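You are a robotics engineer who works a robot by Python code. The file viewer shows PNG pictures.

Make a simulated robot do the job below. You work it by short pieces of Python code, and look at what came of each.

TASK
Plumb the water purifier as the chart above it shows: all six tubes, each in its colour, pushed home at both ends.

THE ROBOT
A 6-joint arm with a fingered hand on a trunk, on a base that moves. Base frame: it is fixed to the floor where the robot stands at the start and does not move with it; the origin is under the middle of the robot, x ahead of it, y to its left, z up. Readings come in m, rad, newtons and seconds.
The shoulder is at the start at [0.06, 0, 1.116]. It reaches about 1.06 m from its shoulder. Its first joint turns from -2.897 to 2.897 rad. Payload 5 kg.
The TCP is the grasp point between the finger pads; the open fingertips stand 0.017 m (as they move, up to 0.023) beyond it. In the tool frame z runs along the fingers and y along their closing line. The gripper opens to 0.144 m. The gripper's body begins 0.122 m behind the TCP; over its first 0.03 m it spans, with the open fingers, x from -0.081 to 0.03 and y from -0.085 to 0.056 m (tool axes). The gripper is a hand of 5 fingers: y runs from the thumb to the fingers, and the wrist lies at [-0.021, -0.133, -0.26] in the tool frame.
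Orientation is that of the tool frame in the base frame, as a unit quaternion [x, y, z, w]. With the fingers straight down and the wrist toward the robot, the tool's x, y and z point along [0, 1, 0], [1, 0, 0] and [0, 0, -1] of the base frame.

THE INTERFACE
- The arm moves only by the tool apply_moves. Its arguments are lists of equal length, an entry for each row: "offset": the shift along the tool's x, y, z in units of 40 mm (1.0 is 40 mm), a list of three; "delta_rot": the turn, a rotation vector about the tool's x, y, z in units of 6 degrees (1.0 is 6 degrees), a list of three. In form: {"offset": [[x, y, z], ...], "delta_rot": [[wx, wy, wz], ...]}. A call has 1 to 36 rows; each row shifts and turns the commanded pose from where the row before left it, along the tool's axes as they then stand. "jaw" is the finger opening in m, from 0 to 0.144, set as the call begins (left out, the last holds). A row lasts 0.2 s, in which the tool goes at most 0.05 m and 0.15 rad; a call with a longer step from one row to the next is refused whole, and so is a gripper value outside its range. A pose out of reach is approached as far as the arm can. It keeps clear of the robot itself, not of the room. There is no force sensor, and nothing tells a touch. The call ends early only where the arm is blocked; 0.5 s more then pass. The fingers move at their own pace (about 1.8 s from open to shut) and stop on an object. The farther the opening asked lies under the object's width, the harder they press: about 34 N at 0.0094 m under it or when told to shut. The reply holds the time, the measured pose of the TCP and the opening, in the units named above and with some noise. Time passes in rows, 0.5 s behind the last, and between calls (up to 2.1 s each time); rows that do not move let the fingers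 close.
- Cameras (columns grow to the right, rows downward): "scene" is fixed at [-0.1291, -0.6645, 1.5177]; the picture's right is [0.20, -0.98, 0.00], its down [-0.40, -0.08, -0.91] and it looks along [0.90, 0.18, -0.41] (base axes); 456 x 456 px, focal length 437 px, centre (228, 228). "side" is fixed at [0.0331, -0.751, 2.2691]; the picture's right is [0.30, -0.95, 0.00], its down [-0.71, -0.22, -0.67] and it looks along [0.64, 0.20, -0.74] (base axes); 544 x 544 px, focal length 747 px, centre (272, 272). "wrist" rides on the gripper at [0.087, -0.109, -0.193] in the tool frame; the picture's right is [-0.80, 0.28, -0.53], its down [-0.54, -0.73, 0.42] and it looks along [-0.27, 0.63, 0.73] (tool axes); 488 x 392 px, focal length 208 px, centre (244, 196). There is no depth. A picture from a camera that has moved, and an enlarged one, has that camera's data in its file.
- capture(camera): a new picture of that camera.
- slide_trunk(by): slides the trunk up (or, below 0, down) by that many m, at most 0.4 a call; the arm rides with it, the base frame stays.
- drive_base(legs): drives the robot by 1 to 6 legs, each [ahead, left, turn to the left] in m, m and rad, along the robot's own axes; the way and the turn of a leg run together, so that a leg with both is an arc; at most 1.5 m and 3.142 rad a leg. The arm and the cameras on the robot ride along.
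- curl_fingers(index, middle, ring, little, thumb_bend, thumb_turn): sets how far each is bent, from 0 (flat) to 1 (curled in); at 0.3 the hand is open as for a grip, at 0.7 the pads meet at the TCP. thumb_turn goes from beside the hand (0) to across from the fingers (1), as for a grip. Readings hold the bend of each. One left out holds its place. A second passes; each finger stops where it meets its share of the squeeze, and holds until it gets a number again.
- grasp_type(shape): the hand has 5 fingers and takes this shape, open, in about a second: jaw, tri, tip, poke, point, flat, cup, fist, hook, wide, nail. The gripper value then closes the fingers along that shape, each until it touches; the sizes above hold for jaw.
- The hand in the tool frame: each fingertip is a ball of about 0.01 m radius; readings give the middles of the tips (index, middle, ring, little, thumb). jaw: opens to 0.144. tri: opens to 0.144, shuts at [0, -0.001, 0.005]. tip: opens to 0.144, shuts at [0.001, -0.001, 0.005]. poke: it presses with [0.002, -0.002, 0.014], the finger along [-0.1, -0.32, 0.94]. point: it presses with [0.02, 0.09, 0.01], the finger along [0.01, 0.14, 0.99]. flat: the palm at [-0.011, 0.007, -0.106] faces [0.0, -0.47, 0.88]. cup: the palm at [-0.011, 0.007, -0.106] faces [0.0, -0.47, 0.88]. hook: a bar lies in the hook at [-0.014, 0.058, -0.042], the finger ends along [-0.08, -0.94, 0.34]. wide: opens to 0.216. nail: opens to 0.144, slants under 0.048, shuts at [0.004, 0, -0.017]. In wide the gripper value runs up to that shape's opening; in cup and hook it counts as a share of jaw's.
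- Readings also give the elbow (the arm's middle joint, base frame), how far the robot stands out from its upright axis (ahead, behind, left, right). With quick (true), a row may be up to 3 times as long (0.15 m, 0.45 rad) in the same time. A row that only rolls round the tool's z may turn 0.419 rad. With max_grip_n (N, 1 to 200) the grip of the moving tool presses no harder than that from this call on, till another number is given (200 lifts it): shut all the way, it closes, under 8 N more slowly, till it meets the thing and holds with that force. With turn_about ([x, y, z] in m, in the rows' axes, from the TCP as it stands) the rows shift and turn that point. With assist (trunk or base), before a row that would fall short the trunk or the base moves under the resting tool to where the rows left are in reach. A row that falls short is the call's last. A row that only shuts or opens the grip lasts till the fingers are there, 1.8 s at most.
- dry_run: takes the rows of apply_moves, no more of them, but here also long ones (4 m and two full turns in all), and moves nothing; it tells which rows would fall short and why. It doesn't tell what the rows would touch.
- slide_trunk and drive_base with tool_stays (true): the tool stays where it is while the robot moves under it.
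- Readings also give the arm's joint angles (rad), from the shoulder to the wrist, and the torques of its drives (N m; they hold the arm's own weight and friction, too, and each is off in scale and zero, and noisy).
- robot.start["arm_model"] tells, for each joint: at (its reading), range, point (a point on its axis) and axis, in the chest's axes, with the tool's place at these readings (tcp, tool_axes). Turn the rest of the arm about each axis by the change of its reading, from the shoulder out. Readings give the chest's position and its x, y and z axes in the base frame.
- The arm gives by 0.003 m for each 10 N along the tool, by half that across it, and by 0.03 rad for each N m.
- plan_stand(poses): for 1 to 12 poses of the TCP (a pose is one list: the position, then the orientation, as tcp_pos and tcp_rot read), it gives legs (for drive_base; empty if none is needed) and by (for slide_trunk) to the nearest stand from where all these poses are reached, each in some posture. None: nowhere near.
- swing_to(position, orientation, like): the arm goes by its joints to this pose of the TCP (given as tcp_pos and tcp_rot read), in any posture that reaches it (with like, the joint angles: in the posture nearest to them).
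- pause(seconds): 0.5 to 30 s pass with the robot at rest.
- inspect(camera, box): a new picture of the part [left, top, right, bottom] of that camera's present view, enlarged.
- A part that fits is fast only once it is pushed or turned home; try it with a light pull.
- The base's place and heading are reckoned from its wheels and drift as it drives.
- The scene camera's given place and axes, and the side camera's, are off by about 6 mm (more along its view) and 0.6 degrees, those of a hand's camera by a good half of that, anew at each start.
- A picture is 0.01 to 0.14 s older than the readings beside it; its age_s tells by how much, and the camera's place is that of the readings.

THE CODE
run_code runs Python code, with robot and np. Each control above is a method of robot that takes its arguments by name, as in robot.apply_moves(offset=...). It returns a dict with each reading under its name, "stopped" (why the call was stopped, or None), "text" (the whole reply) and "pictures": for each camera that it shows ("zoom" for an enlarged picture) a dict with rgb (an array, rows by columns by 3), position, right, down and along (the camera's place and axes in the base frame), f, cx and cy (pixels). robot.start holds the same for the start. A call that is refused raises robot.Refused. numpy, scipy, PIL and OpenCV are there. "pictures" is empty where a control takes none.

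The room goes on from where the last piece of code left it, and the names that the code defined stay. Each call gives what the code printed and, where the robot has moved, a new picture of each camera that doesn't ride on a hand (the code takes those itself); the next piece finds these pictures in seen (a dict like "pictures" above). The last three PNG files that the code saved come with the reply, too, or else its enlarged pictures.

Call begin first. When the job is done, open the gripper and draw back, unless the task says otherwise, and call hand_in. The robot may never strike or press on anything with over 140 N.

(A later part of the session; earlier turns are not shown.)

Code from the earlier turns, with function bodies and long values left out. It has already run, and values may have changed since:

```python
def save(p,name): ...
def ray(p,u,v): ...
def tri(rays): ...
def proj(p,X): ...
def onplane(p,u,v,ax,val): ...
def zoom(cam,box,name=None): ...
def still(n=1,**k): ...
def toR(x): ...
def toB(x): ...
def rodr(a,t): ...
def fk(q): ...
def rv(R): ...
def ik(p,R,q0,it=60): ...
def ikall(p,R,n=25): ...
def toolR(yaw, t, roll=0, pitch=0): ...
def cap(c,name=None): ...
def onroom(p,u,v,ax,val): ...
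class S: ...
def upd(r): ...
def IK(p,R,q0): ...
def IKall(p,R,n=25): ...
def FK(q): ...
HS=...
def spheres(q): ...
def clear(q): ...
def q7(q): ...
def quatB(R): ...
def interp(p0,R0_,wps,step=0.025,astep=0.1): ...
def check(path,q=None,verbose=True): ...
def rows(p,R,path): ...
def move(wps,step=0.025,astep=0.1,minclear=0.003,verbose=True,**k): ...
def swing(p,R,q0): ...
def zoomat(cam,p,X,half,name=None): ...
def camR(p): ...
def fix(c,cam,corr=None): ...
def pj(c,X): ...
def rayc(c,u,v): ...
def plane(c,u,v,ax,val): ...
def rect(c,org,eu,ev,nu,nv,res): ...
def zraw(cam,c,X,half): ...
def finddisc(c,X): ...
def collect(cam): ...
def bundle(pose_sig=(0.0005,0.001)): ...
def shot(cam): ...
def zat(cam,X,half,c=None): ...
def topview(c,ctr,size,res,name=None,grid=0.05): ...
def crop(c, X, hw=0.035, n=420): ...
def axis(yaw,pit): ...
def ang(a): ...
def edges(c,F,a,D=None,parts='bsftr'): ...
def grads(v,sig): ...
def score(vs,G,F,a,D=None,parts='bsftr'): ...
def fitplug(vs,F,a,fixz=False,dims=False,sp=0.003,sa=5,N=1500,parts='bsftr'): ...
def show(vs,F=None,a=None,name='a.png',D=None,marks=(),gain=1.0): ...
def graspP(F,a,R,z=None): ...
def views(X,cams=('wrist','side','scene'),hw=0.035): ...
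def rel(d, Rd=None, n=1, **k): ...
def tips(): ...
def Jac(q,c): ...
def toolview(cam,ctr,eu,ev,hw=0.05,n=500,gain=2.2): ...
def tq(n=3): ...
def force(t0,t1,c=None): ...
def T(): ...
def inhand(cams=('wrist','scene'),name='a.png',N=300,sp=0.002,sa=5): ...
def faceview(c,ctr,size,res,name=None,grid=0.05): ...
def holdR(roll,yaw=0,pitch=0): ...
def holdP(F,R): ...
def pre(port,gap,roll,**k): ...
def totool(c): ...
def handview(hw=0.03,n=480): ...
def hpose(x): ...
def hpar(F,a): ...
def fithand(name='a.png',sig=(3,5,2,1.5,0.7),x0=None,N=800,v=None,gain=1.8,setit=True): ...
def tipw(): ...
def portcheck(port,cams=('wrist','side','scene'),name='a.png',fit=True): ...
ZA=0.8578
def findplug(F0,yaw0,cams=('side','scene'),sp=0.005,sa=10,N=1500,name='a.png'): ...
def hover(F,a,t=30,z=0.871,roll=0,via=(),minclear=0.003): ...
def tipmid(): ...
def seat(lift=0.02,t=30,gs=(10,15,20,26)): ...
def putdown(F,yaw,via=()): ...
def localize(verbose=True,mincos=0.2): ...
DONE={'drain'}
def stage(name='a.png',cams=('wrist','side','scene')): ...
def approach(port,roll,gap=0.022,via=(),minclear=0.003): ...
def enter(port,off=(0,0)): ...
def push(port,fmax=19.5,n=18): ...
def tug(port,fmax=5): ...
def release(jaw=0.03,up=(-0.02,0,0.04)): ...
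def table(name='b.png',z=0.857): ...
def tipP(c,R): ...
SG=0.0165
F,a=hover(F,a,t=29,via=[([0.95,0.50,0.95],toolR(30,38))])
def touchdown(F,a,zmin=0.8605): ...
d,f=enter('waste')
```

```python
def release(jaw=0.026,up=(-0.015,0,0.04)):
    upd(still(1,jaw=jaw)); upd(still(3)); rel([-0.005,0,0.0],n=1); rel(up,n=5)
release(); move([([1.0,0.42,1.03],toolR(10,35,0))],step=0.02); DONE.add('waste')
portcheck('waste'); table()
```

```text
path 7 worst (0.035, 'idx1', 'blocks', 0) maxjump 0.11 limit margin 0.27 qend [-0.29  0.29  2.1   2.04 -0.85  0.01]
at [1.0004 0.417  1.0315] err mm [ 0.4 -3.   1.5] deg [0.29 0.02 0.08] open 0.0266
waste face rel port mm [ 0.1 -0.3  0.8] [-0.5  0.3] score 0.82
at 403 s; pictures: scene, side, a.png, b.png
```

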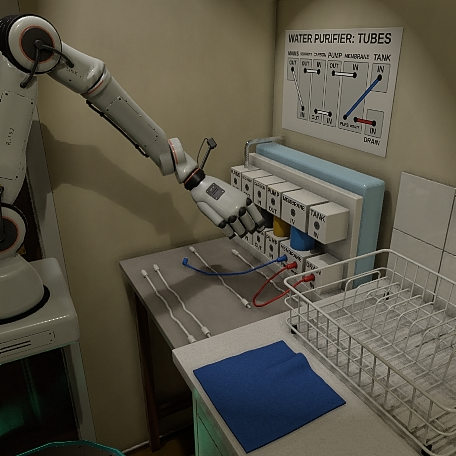

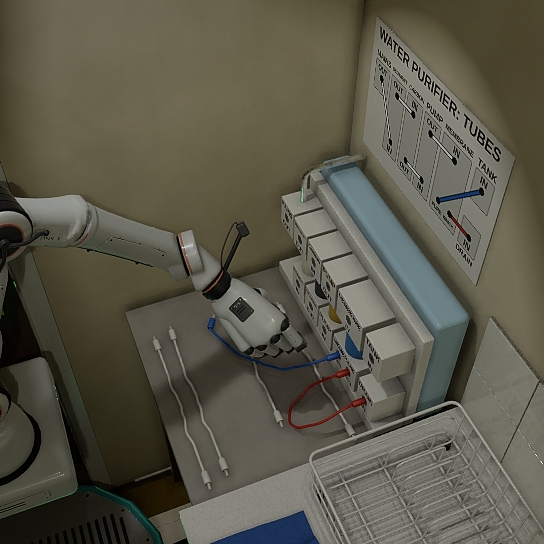

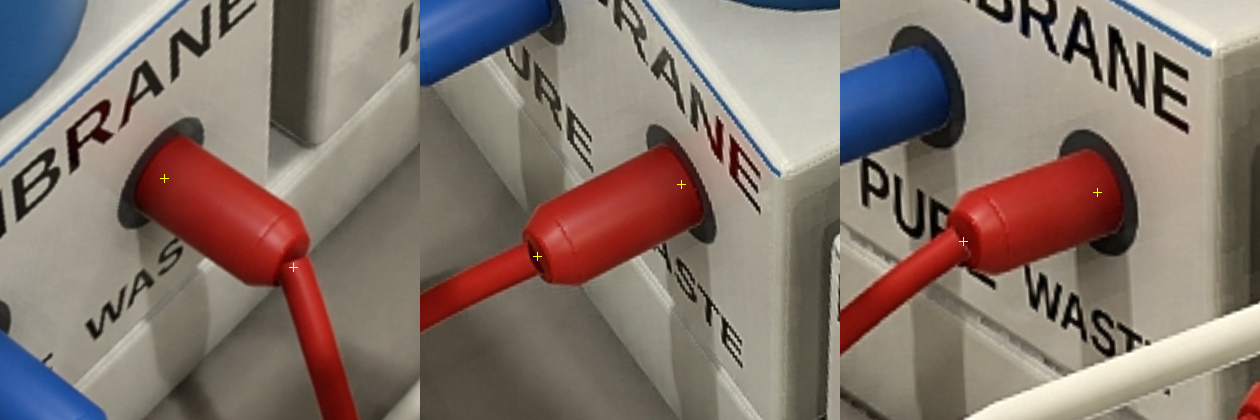

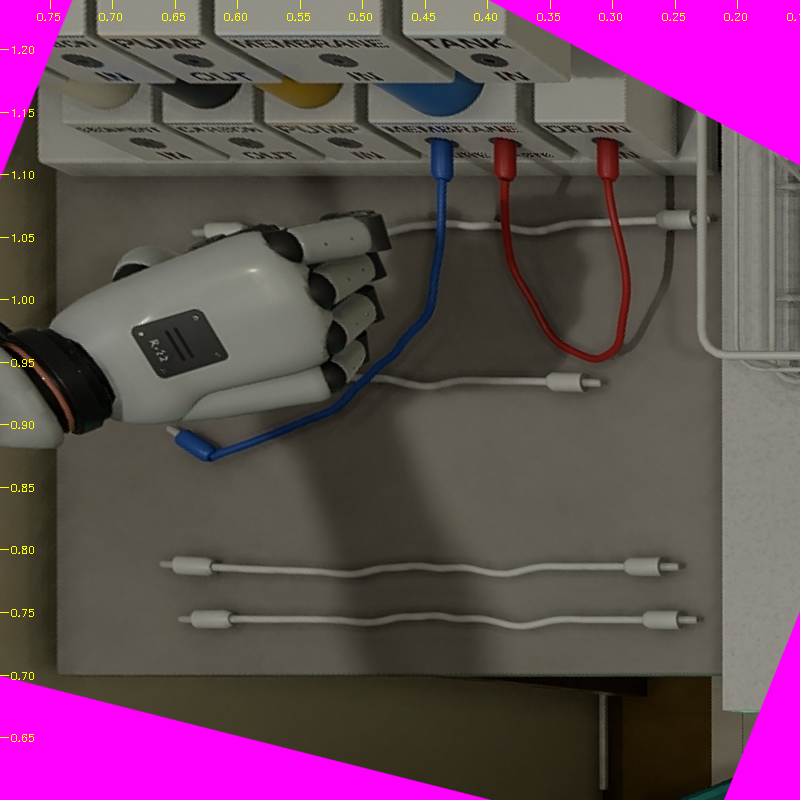

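```python
F,a=findplug([0.892,0.646],57,sp=0.004,sa=8,name='b.png')
F,a=hover(F,a,t=28,via=[([0.95,0.55,0.96],toolR(35,38))])
```

```text
plug [0.8896 0.642  0.8584] [57.8 -1.3] score 0.85
path 15 worst (0.046, 'idx1', 'table', 14) maxjump 0.10 limit margin 0.22 qend [-0.54  0.45  2.34  0.98 -0.6   0.52]
at [0.8818 0.6321 0.8825] err mm [-2.1  0.4 -2. ] deg [-0.14  0.11  0.35] open 0.0286
path 3 worst (0.016, 'idx1', 'table', 2) maxjump 0.05 limit margin 0.23 qend [-0.54  0.54  2.32  0.91 -0.65  0.63]
at [0.8843 0.6323 0.8561] err mm [0.3 0.6 1.6] deg [-0.06  0.22 -0.21] open 0.0286
wrist sees [0.8897 0.6435 0.8578] [58.2  1. ] score 0.75 diff [ 0.1  1.5 -0.6]
at 408 s; pictures: scene, side, b.png, a.png
```

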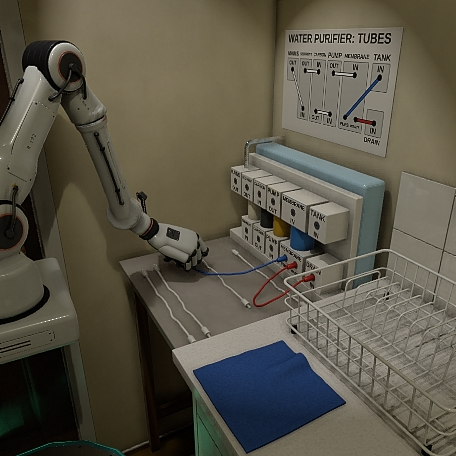

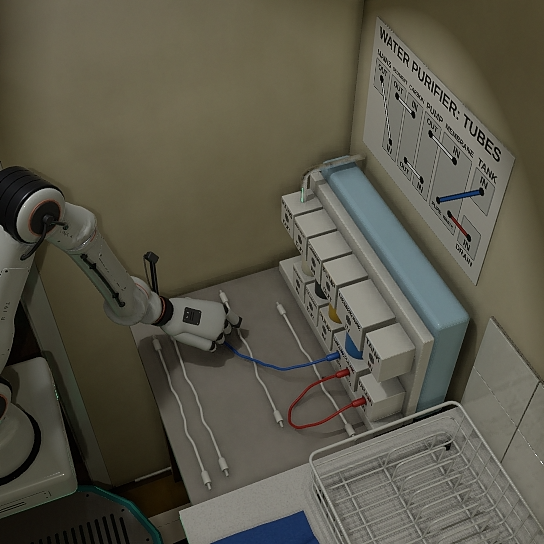

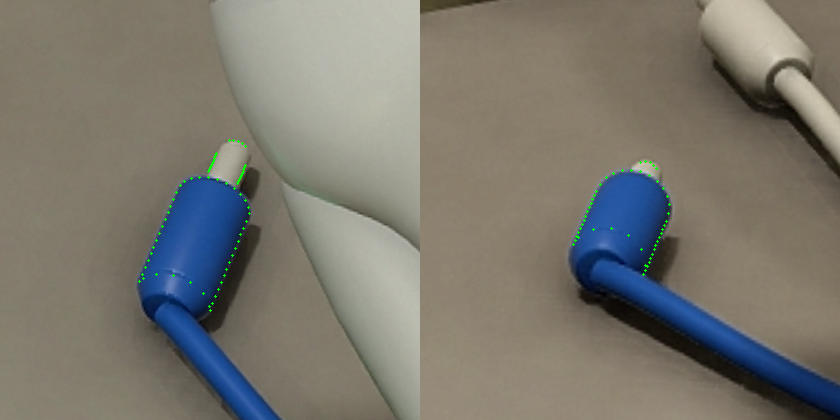

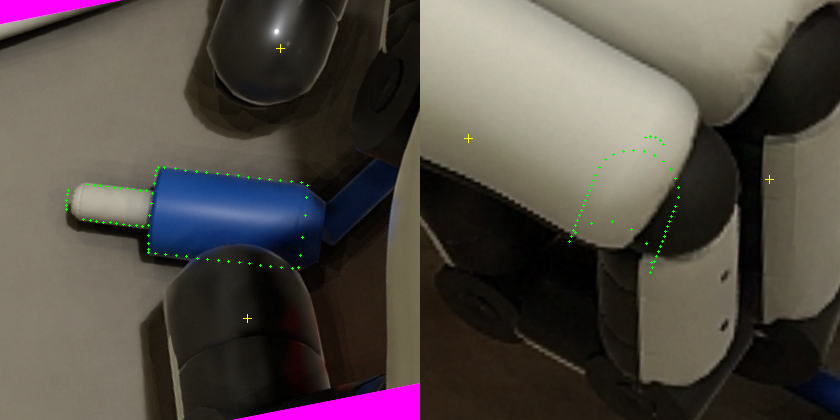

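```python
touchdown(F,a); x=seat(t=28,gs=(12,20,28,30))
assert S.r['opening']>0.002
upd(still(1,jaw=0.0,max_grip_n=22))
move([([0.91,0.57,0.94],toolR(40,36)),([0.95,0.45,1.03],toolR(10,36)),([0.99,0.33,1.08],toolR(-5,34)),([1.03,0.29,1.085],toolR(-15,34,0))],step=0.012,astep=0.05)
stage('b.png')
```

```text
down 5 [0.8803 0.6288 0.8615] [-1.3  0.8  5.4] xy err [-0.7 -0.7]
openings [0.009, 0.0091, 0.0081, 0.0058, 0.0047, 0.0047]
hand fit s,tilt,side,dy,dz [14.5 21.5 -1.5  1.1 -0.1] score 0.66 open 0.0047
path 39 worst (0.034, 'idx1', 'table', 0) maxjump 0.07 limit margin 0.17 qend [-0.13  0.38  1.79  2.44 -1.18 -0.06]
at [1.0288 0.2911 1.0831] err mm [-1.2  1.1 -1.9] deg [ 0.13 -0.05 -0.25] open 0.0046
hand fit s,tilt,side,dy,dz [13.2 20.4 -0.9  0.3  0.2] score 0.67 open 0.0046
loc ['mem_in', 'tank'] d mm [ 0.1 -1.   1.3] deg [-0.04 -0.05 -0.01] sd [0.1 0.1 0.4]
3-view [13.1 21.  -0.7  0.7  0.9] score 0.62
at 431 s; pictures: scene, side, a.png, b.png
```

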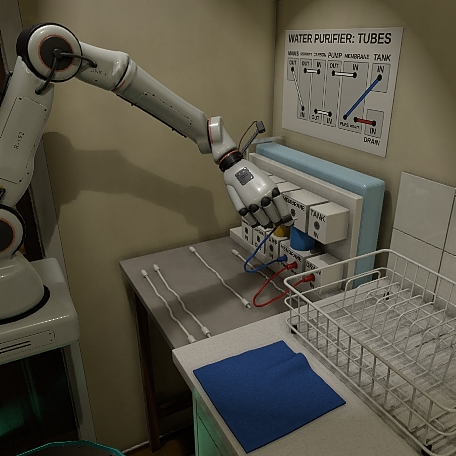

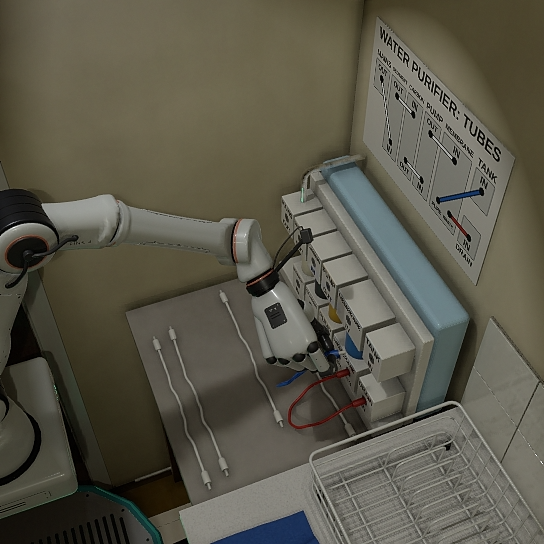

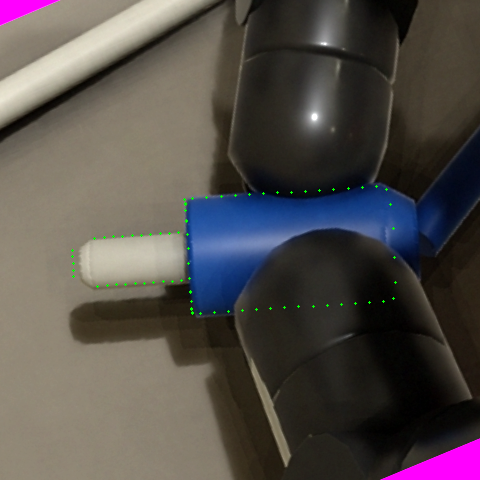

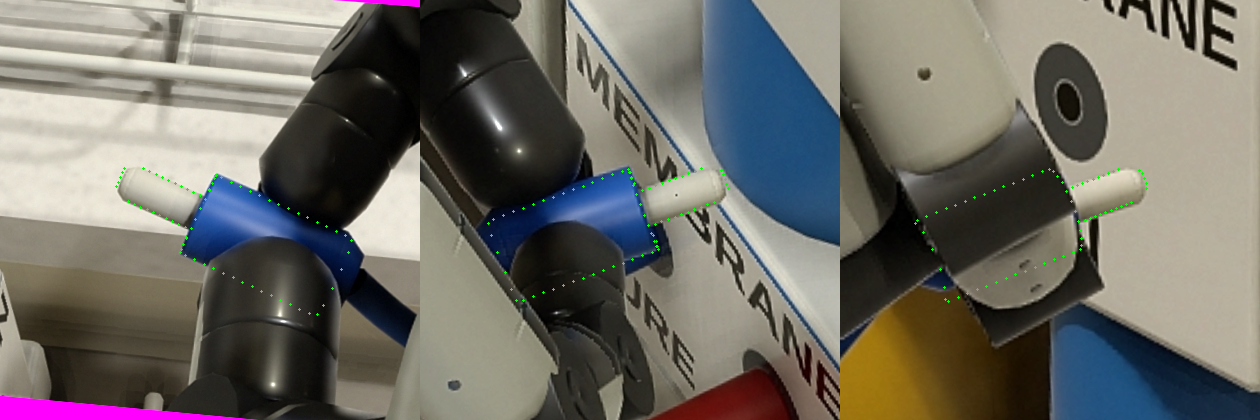

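```python
approach('tank',0)
d,f=enter('tank'); show([handview()],S.Fh,S.ah,'a.png',gain=1.6)
if d>4.5: push('tank'); tug('tank')
```

```text
path 7 worst (0.042, 'idx1', 'blocks', 6) maxjump 0.08 limit margin 0.32 qend [-0.01  0.44  1.67  2.54 -1.06 -0.62]
at [1.0507 0.2652 1.067 ] err mm [-1.2 -0.4  0.5] deg [ 0.16 -0.29 -0.12] open 0.0046
hand fit s,tilt,side,dy,dz [13.6 21.4 -1.3  2.9  0.9] score 0.67 open 0.0046
loc [] d mm [0. 0. 0.] deg [0. 0. 0.] sd [1. 1. 1.]
tip by reading [-22.8  -2.4   0.4] by discs [-22.8  -2.4   0.4] dir [ 0.5 -0.1]
enter [(-2.3, -0.1), (0.5, 0.6), (1.0, 0.2), (1.8, -1.4), (3.3, -2.7), (3.3, -3.9), (6.5, -3.5)] lat [ 0.8 -1. ] [-3.5 -2.2 -0.7]
push [(9.0, -5.0), (9.5, -7.3), (9.9, -9.1), (10.5, -11.7), (10.7, -13.1), (10.8, -14.3), (13.5, -10.7), (15.2, -12.9), (15.2, -17.3), (15.6, -17.4), (17.3, -18.0), (17.7, -20.5)] lat [-0.2 -1.1] [-20.5   1.4  -3.5] open 0.0035
tug [(17.7, -15.9), (17.7, -11.6), (17.6, -7.9), (17.2, -1.7), (16.3, 5.4)]
at 448 s; pictures: scene, side, b.png, a.png
```

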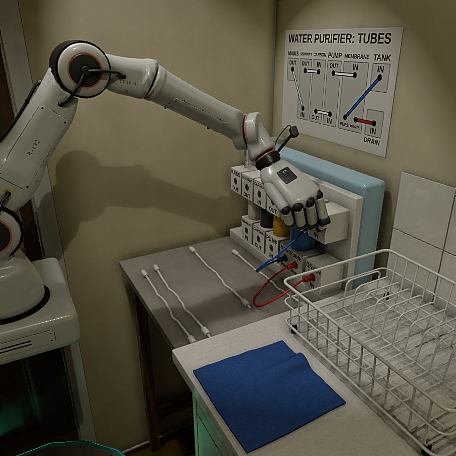

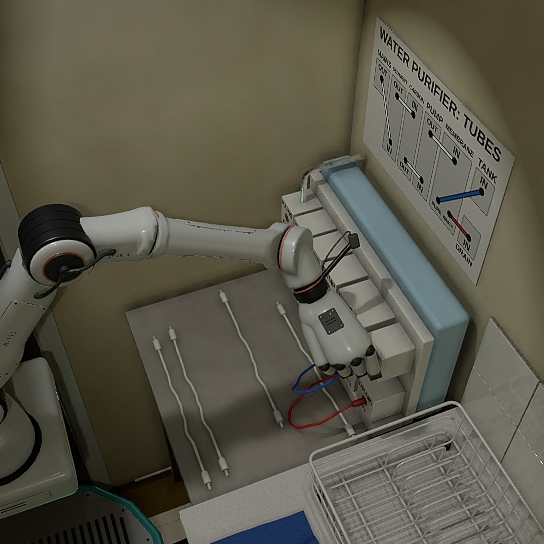

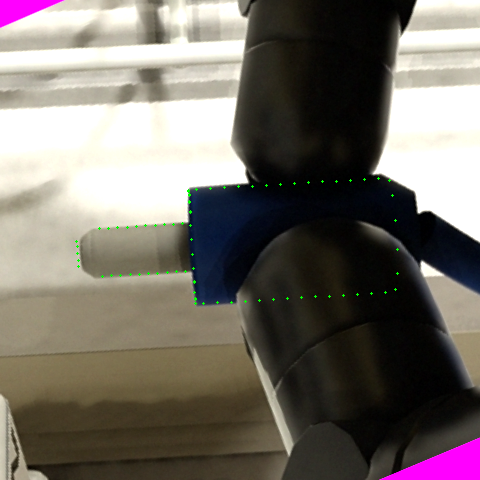

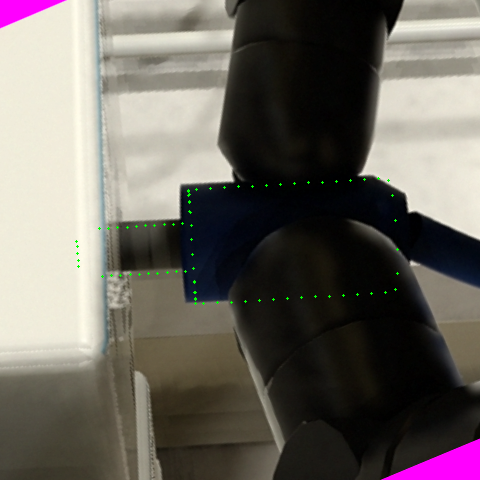

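```python
release(); move([([1.0,0.36,1.14],toolR(5,38,0))],step=0.02); DONE.add('tank')
portcheck('tank')
move([([0.98,0.44,1.12],toolR(5,42,0))],step=0.02); table()
```

```text
path 7 worst (0.038, 'idx1', 'blocks', 0) maxjump 0.08 limit margin 0.29 qend [-0.19  0.1   2.05  2.23 -0.92 -0.22]
at [1.0015 0.3615 1.1398] err mm [ 1.5  1.5 -0.2] deg [-0.03  0.14 -0.03] open 0.0266
tank face rel port mm [0.4 0.7 0.3] [-0.6 -0.4] score 0.83
path 5 worst (0.107, 'idx1', 'blocks', 0) maxjump 0.07 limit margin 0.45 qend [-0.39  0.12  2.12  2.19 -1.04  0.09]
at [0.9796 0.4391 1.1207] err mm [-0.4 -0.9  0.7] deg [ 0.04 -0.09 -0.02] open 0.0266
at 456 s; pictures: scene, side, a.png, b.png
```

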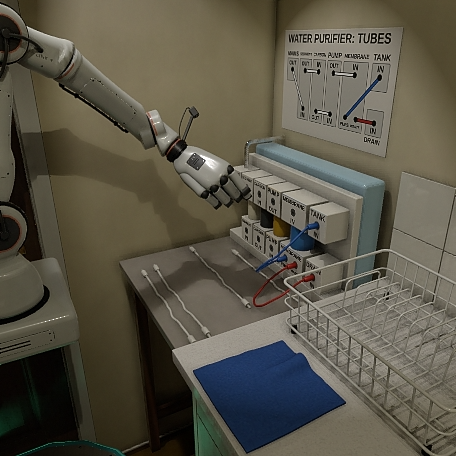

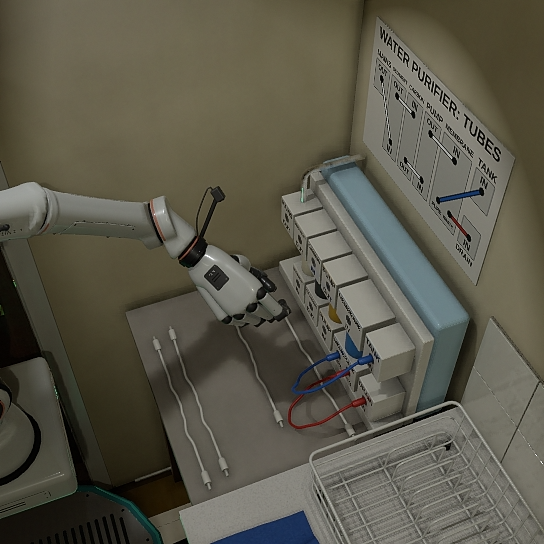

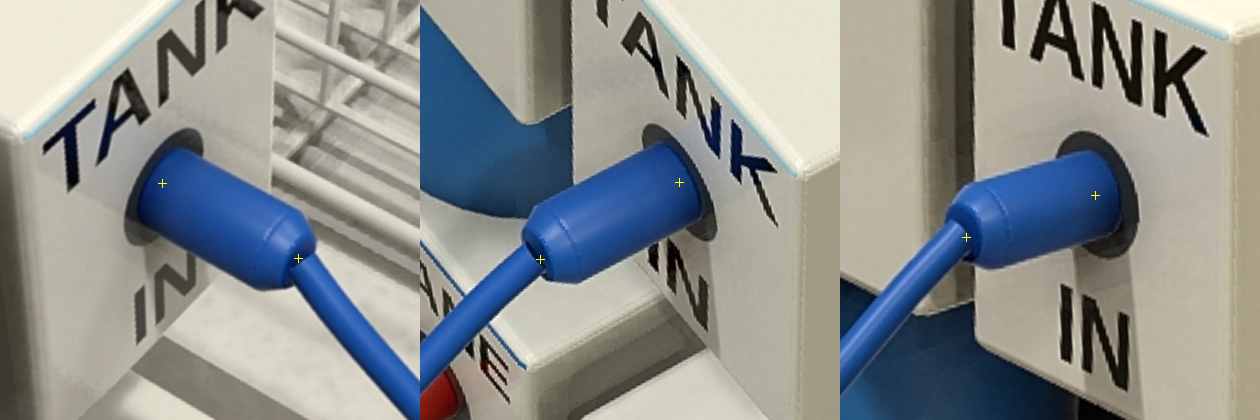

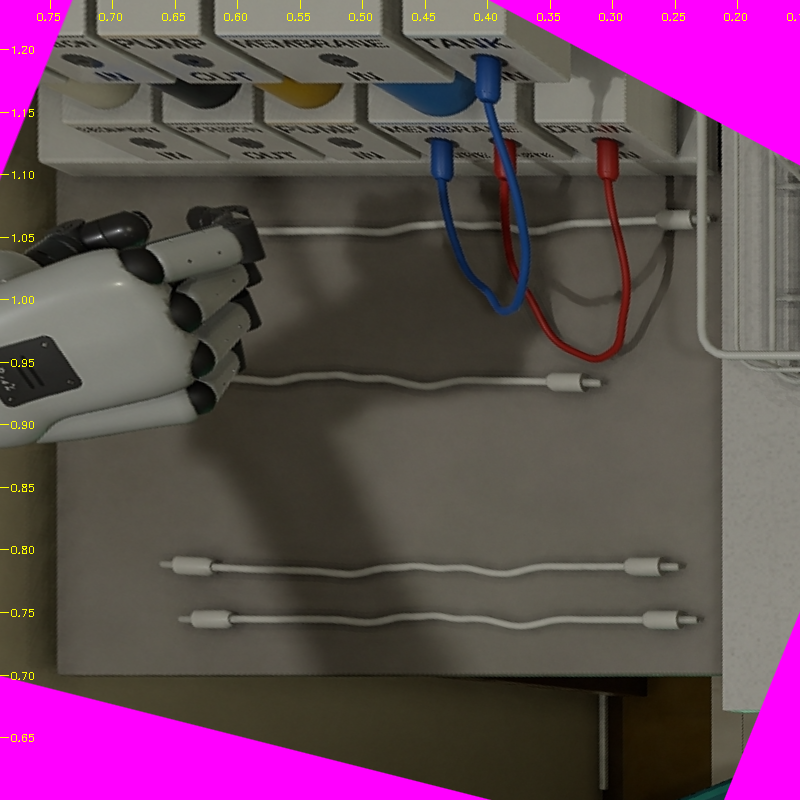

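```python
move([([0.93,0.52,1.0],toolR(30,42)),([0.90,0.56,0.98],toolR(90,28))],step=0.02,astep=0.08)
F,a=findplug([1.055,0.624],90,('wrist','scene'),sp=0.003,sa=4,N=800,name='b.png')
r=upd(robot.grasp_type(shape='point')); upd(still(3)); print(S.r['fingertips'],S.r['bend'])
PTIP=np.array(S.r['fingertips'][0])
R=toolR(90,15,-12)
for c in ([1.078,0.606,0.91],[1.080,0.606,0.862],[1.02,0.606,0.862]):
    p=np.array(c)-R@PTIP; print(p,[(np.round(q,2),clear(q)) for q in IKall(p,R,10)])
cap('wrist','a.png');
```

```text
path 22 worst (0.123, 'idx1', 'blocks', 0) maxjump 0.24 limit margin 0.10 qend [-0.06  0.22  2.3  -1.18 -0.42  1.73]
at [0.8987 0.5593 0.9792] err mm [-1.3 -0.7 -0.8] deg [-0.08  0.08  0.01] open 0.0266
plug [1.0542 0.6208 0.8577] [89.8 -1.4] score 0.81
[[0.0202, 0.0888, 0.0001], [-0.0138, -0.01, -0.0811], [-0.0356, -0.0131, -0.0889], [-0.052, -0.0136, -0.095], [0.025, 0.0433, -0.0386]] [0.28, 1.0, 1.0, 1.0, 0.98, 0.87]
[0.9922 0.5865 0.8865] [(array([-0.24,  0.57,  2.11,  0.06, -0.51,  0.5 ]), (0.039, 'th1', 'table'))]
[0.9942 0.5865 0.8385] [(array([-0.24,  0.7 ,  2.07,  0.09, -0.61,  0.52]), (-0.009, 'th1', 'table'))]
[0.9342 0.5865 0.8385] [(array([-0.27,  0.63,  2.25,  0.18, -0.73,  0.52]), (-0.009, 'th1', 'table'))]
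at 464 s; pictures: scene, side, b.png, a.png
```

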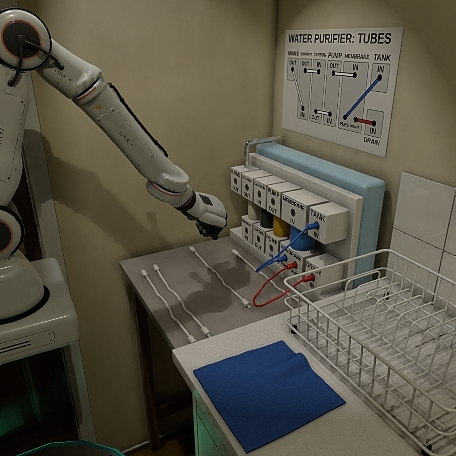

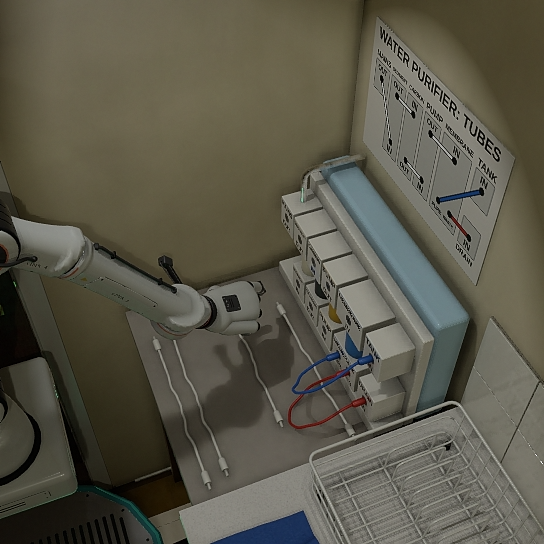

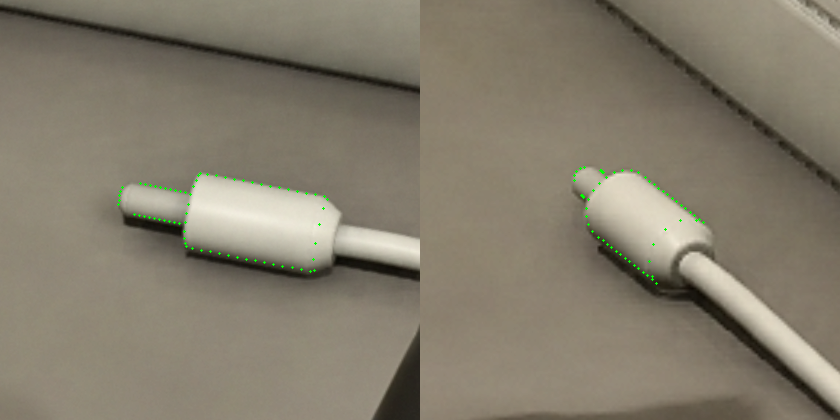

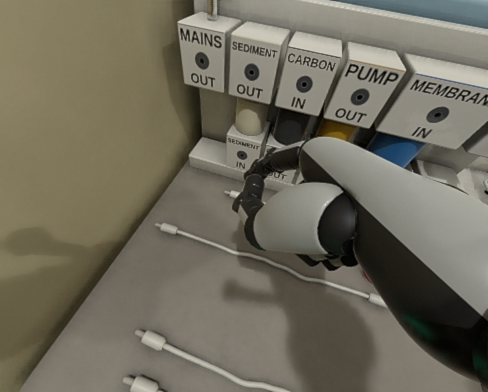

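```python
R=toolR(90,15,-7)
def ptP(c): return (np.array(c)-R@PTIP,R)
move([ptP([1.076,0.604,0.905])],step=0.015)
move([ptP([1.078,0.604,0.875])],step=0.008,minclear=-0.02)
vs=views([1.07,0.604,0.865],('wrist','scene'),hw=0.05); show(vs,None,None,'a.png',gain=1.6,marks=[S.p+S.R@PTIP,[1.097,0.604,0.85],[1.078,0.604,0.85]])
```

```text
path 9 worst (0.046, 'th1', 'table', 8) maxjump 0.14 limit margin 0.28 qend [-0.23  0.55  2.07 -0.09 -0.34  0.57]
at [0.9896 0.5831 0.8889] err mm [ 1.1 -1.3 -0.2] deg [ 0.09 -0.04  0.12] open 0.0
path 4 worst (0.016, 'th1', 'table', 3) maxjump 0.02 limit margin 0.50 qend [-0.22  0.63  2.05 -0.05 -0.41  0.56]
at [0.9907 0.5861 0.8602] err mm [0.3 1.6 1.1] deg [ 0.21 -0.06  0.02] open 0.0
at 467 s; pictures: scene, side, a.png
```

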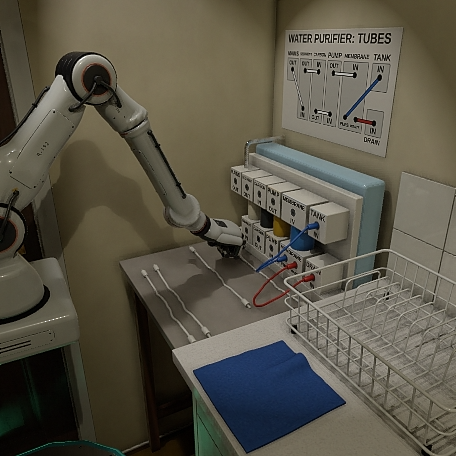

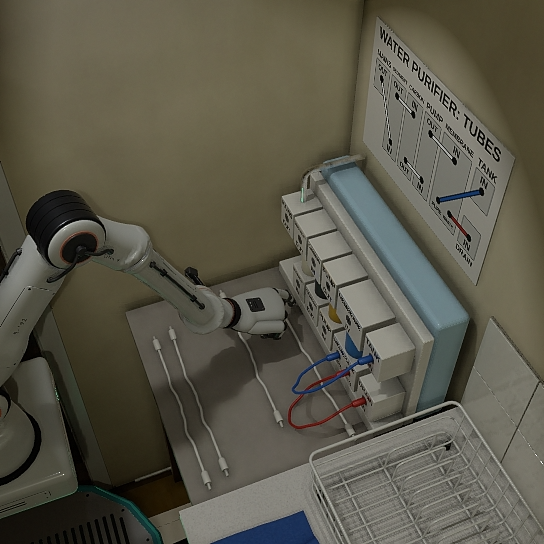

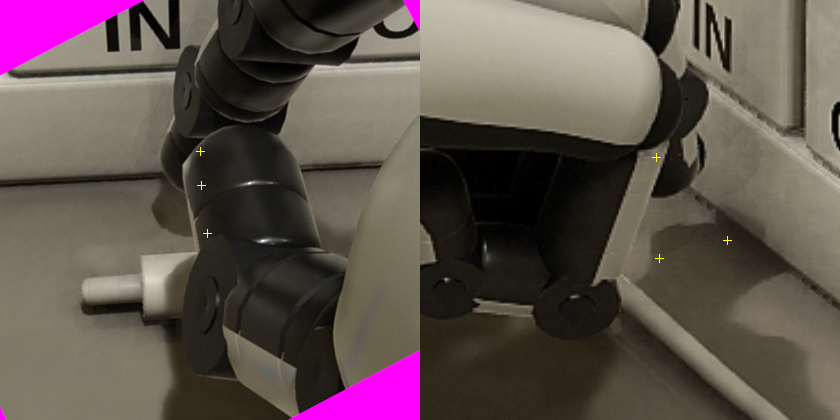

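```python
t0=T(); move([ptP([1.076,0.603,0.863])],step=0.005,minclear=-0.02); print(force(t0,T()))
move([ptP([1.022,0.603,0.863])],step=0.005,minclear=-0.02); print(force(t0,T()))
move([ptP([1.03,0.603,0.90]),([0.90,0.55,0.98],toolR(90,28))],step=0.015,minclear=-0.02)
upd(robot.grasp_type(shape='nail')); upd(still(1,jaw=0.029)); upd(still(3))
F,a=findplug([1.008,0.62],98,('wrist','scene'),sp=0.008,sa=10,N=2500,name='b.png'); table('a.png')
```

```text
path 3 worst (0.004, 'th1', 'table', 2) maxjump 0.01 limit margin 0.51 qend [-0.22  0.66  2.05 -0.04 -0.44  0.56]
at [0.9874 0.5831 0.8451] err mm [-1.1 -0.4 -2. ] deg [-0.26  0.35  0.  ] open 0.0
[ 2.0558  0.8445 -1.915 ]
path 11 worst (0.003, 'th1', 'table', 0) maxjump 0.02 limit margin 0.35 qend [-0.25  0.58  2.22  0.06 -0.54  0.54]
at [0.9347 0.5836 0.8487] err mm [0.2 0.1 1.6] deg [-0.08 -0.2  -0.02] open 0.0
[-2.6545 -1.8815  6.5969]
path 11 worst (0.018, 'th1', 'table', 0) maxjump 0.17 limit margin 0.26 qend [-0.04  0.22  2.3  -1.21 -0.44  1.75]
at [0.9    0.549  0.9793] err mm [ 0.  -1.  -0.7] deg [-0.45 -0.23 -0.21] open 0.0
plug [1.0035 0.6153 0.8569] [107.1   1.8] score 0.76
at 478 s; pictures: scene, side, b.png, a.png
```

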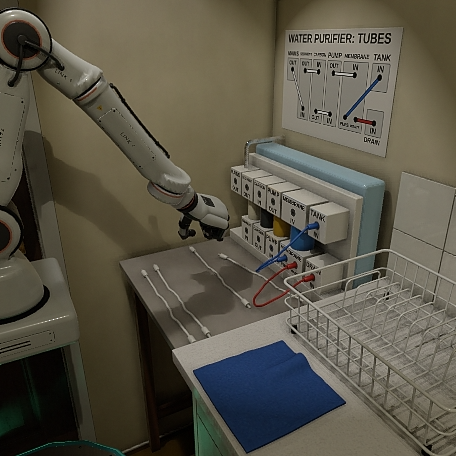

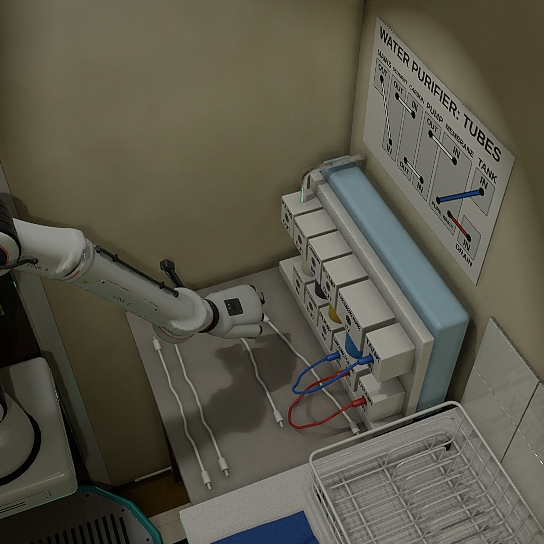

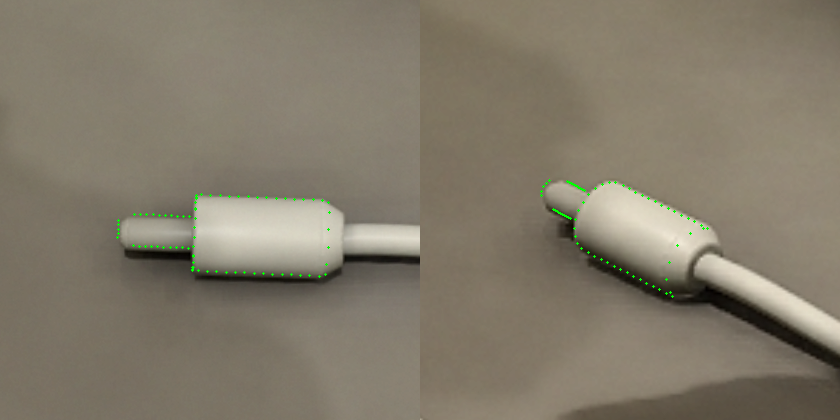

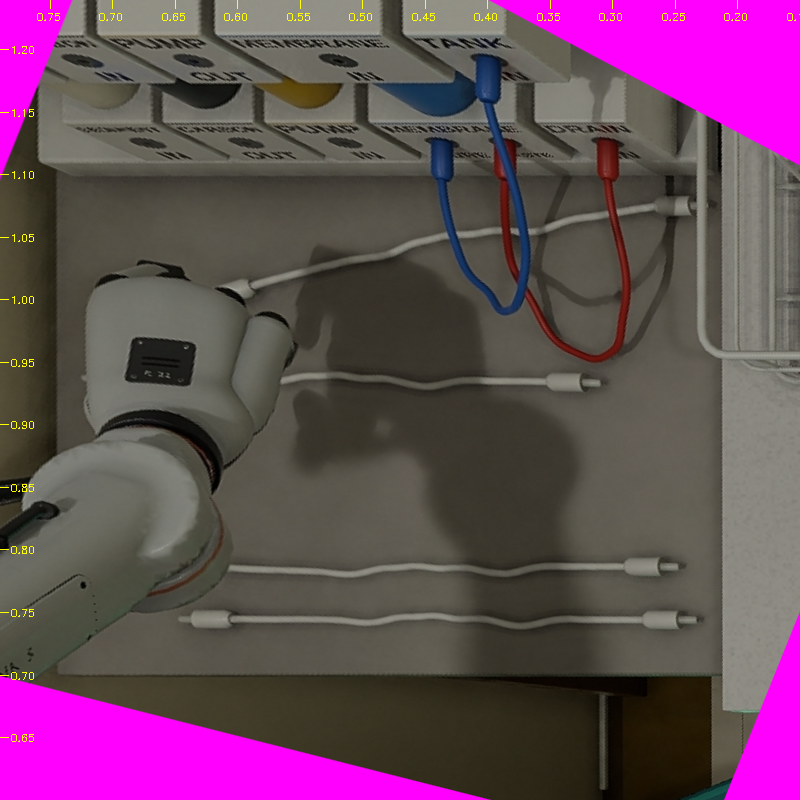

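```python
SG=0.017
HS.append(('curl3',[-0.058,0.045,-0.068],0.013)); HS.append(('curl4',[-0.013,0.05,-0.047],0.013))
Fw,aw=F.copy(),a.copy()
R=toolR(100,28); ah=axis(107,0)
move([(graspP(F,ah,R,0.90),R)],step=0.02); move([(graspP(F,ah,R,0.871),R)],step=0.012)
v=views(F-0.008*a,('wrist',)); F,a,_,s=fitplug(v,np.r_[F[:2],ZA],axis(107,1),fixz=True,N=400,sp=0.002,sa=3); print(F,ang(a),s)
v+=views(F-0.008*a,('scene',)); show(v,F,a,'a.png',gain=1.6,marks=tips())
```

```text
path 8 worst (0.02, 'curl3', 'blocks', 7) maxjump 0.07 limit margin 0.31 qend [-0.09  0.7   1.84 -1.27 -0.52  1.76]
at [1.0081 0.605  0.8841] err mm [-0.3  1.1  0.6] deg [0.43 0.41 0.39] open 0.029
path 3 worst (0.016, 'idx1', 'table', 2) maxjump 0.05 limit margin 0.73 qend [-0.09  0.76  1.83 -1.17 -0.53  1.65]
at [1.0088 0.6043 0.8538] err mm [ 0.4  0.4 -0.7] deg [ 0.01 -0.46 -0.16] open 0.029
[1.0019 0.6133 0.8578] (np.float64(107.3070478170514), np.float64(1.0)) 0.7499504576139882
at 481 s; pictures: scene, side, a.png
```

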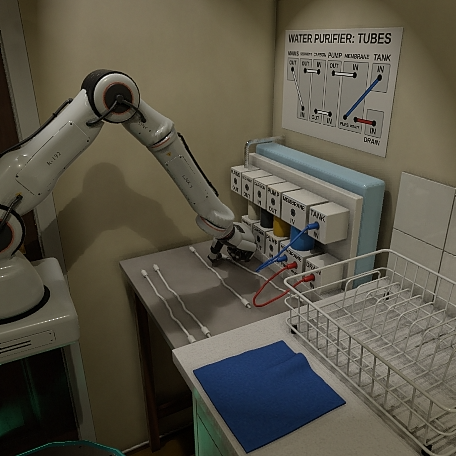

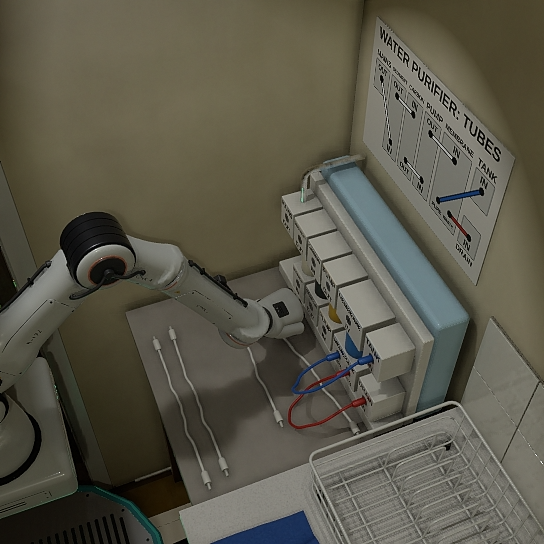

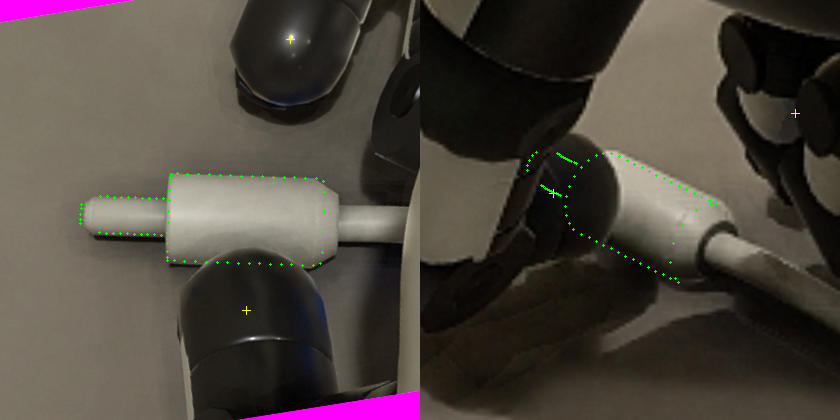

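```python
touchdown(F,a); x=seat(t=28,gs=(12,20,28,30))
```

```text
down 6 [1.0085 0.5968 0.8611] [1.5 0.5 3.9] xy err [ 1.6 -0.4]
openings [0.0094, 0.0088, 0.0063, 0.0046, 0.0043, 0.004]
hand fit s,tilt,side,dy,dz [16.  19.9  0.5  1.6  0.1] score 0.70 open 0.004
at 496 s; pictures: scene, side, a.png
```

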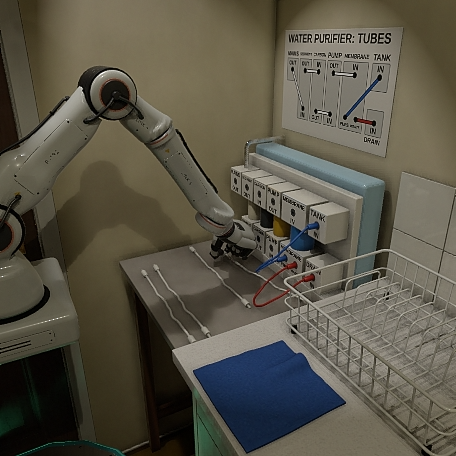

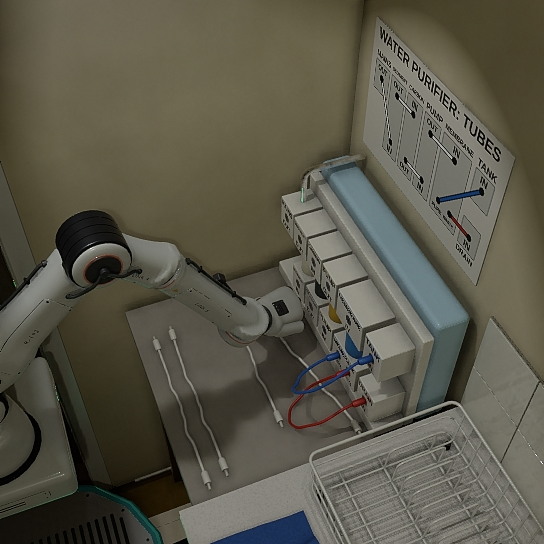

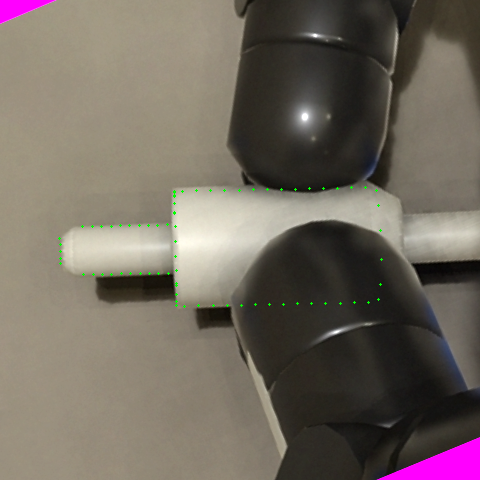

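```python
upd(still(1,jaw=0.0,max_grip_n=22))
move([([0.99,0.69,0.92],toolR(97,36)),([0.985,0.69,1.05],toolR(92,50))],step=0.012,astep=0.06,minclear=0.012)
zoom('scene',[130,150,350,370],'a.png')
move([([0.98,0.66,1.21],toolR(84,65))],step=0.012,astep=0.06,minclear=0.02)
move([([0.98,0.65,1.228],toolR(50,68,10)),([0.975,0.65,1.228],toolR(20,65,30))],step=0.015,astep=0.05,minclear=0.03)
upd(robot.pause(seconds=1.0)); fithand(None)
zoom('scene',[110,120,330,340],'b.png');
```

```text
path 20 worst (0.025, 'curl3', 'blocks', 0) maxjump 0.03 limit margin 0.57 qend [-0.16  0.42  1.99 -1.09 -0.69  2.11]
at [0.9875 0.6912 1.0496] err mm [ 2.5  1.2 -0.4] deg [-0.37 -0.17 -0.03] open 0.0036
path 14 worst (0.05, 'curl4', 'blocks', 0) maxjump 0.02 limit margin 0.49 qend [-0.08  0.15  2.08 -1.08 -0.79  2.44]
at [0.9807 0.6604 1.2106] err mm [0.7 0.4 0.6] deg [-0.04  0.1   0.03] open 0.0036
path 26 worst (0.062, 'th1', 'wall', 25) maxjump 0.29 limit margin 0.31 qend [-0.61 -0.02  2.08  2.18 -0.71  0.38]
at [0.9735 0.6491 1.2279] err mm [-1.5 -0.9 -0.1] deg [0.15 0.12 0.03] open 0.0036
hand fit s,tilt,side,dy,dz [16.6 18.7  2.3  0.6  0.5] score 0.61 open 0.0036
at 512 s; pictures: scene, side, a.png, b.png
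```

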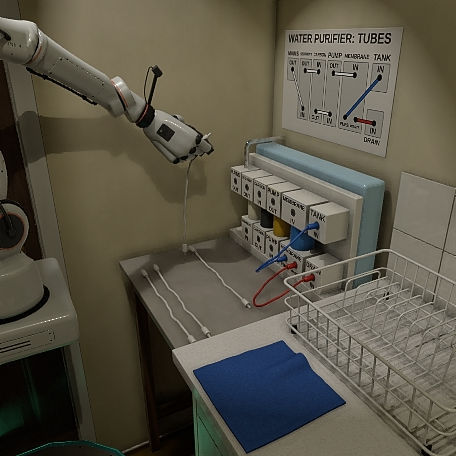

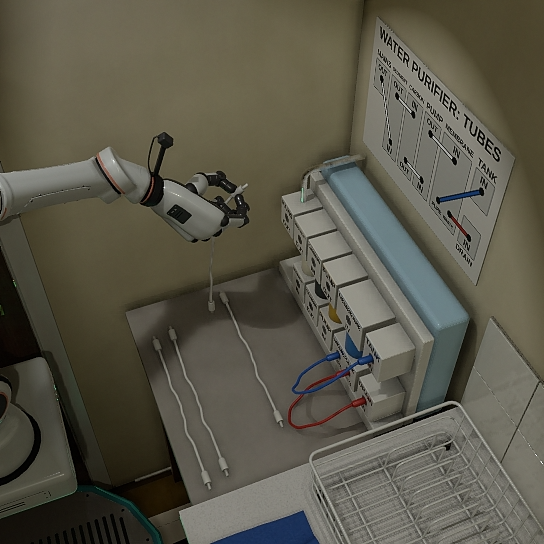

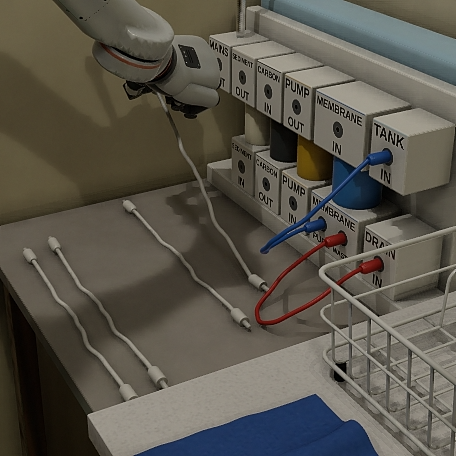

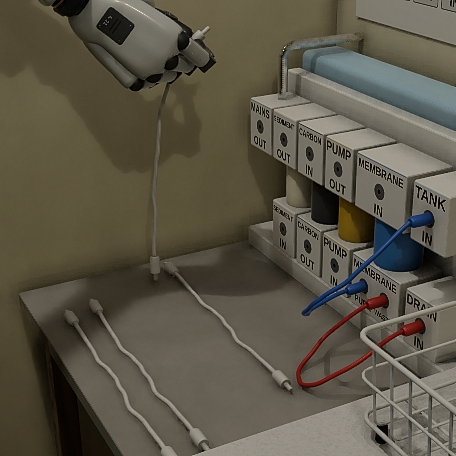

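```python
move([([0.98,0.61,1.19],toolR(10,62,30)),([1.02,0.52,1.13],toolR(-8,52,22)),([1.04,0.47,1.03],toolR(-14,42,12)),([1.035,0.475,0.965],toolR(-15,33,5))],step=0.012,astep=0.05,minclear=0.02)
stage('a.png'); fithand('b.png',setit=False)
```

```text
path 31 worst (0.052, 'th1', 'blocks', 26) maxjump 0.03 limit margin 0.30 qend [-0.41  0.66  1.65  2.57 -1.25  0.23]
at [1.0351 0.4747 0.9635] err mm [ 0.1 -0.3 -1.5] deg [ 0.16 -0.09 -0.19] open 0.0036
hand fit s,tilt,side,dy,dz [17.3 19.2  1.7 -0.6  0.7] score 0.70 open 0.0036
loc ['pump_out', 'mem_in', 'carb_out', 'pump_in'] d mm [ 0.  -0.3  1.2] deg [-0.02 -0.02 -0.04] sd [0.1 0.1 0.1]
3-view [16.5 17.7  0.8  0.2  2.2] score 0.66
hand fit s,tilt,side,dy,dz [16.8 19.1  1.4  0.1  1.9] score 0.70 open 0.0036
at 518 s; pictures: scene, side, a.png, b.png
```

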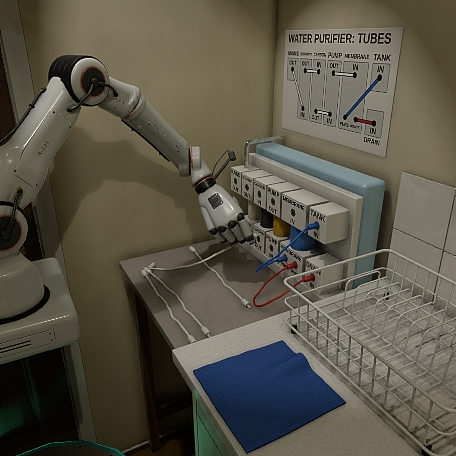

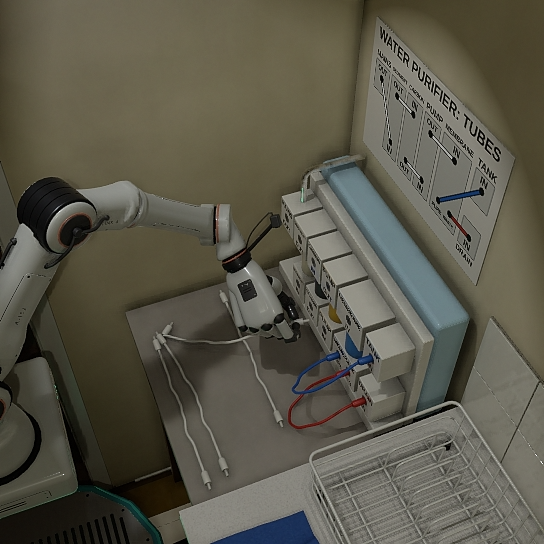

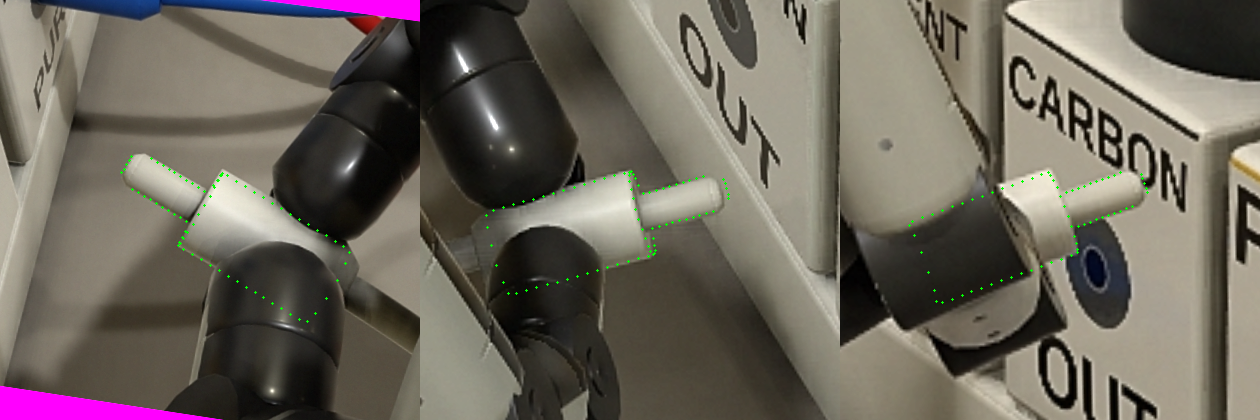

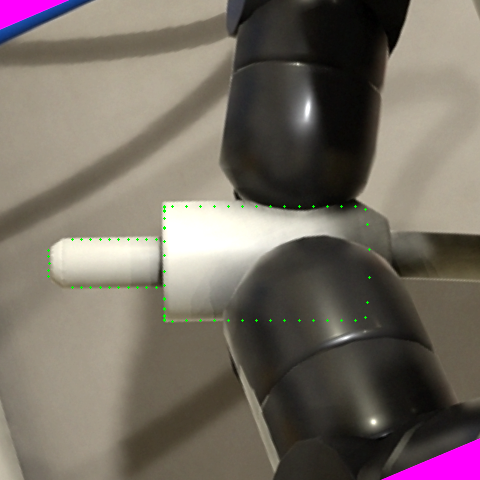

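```python
approach('pump_in',12)
d,f=enter('pump_in'); show([handview()],S.Fh,S.ah,'a.png',gain=1.6)
if d>4.5: push('pump_in'); tug('pump_in')
```

```text
path 9 worst (0.035, 'cam', 'blocks', 8) maxjump 0.08 limit margin 0.18 qend [-0.26  0.67  1.63  2.68 -0.95 -0.45]
at [1.0461 0.4674 0.9175] err mm [-1.2  0.7 -0. ] deg [ 0.11 -0.15  0.08] open 0.0036
hand fit s,tilt,side,dy,dz [16.1 17.7  2.9 -1.5  2.2] score 0.56 open 0.0036
loc ['carb_out', 'pump_in'] d mm [ 0.2 -1.2  1.5] deg [ 0.02 -0.04 -0.07] sd [0.1 0.1 0.4]
tip by reading [-23.7   1.3   0.2] by discs [-23.5   0.1   1.7] dir [-2.  -0.3]
enter [(-1.7, 0.3), (0.3, 1.4), (0.5, 0.2), (2.4, 0.8), (4.4, -0.9), (4.1, -2.9), (4.4, -4.7), (8.3, -1.5)] lat [ 0.5 -1.6] [-1.5  0.6 -1.9]
push [(7.7, -3.8), (9.2, -5.8), (9.5, -7.5), (10.1, -9.8), (13.0, -8.7), (14.3, -8.8), (15.0, -11.1), (15.5, -15.8), (15.8, -14.9), (18.2, -16.2), (18.8, -17.2), (18.8, -18.9), (20.9, -22.4)] lat [ 1.1 -1.7] [-22.4   1.7  -1.7] open 0.0013
tug [(20.9, -16.1), (20.9, -11.8), (20.7, -8.9), (20.4, -2.8), (19.2, 2.3), (18.4, 7.3)]
at 541 s; pictures: scene, side, b.png, a.png
```

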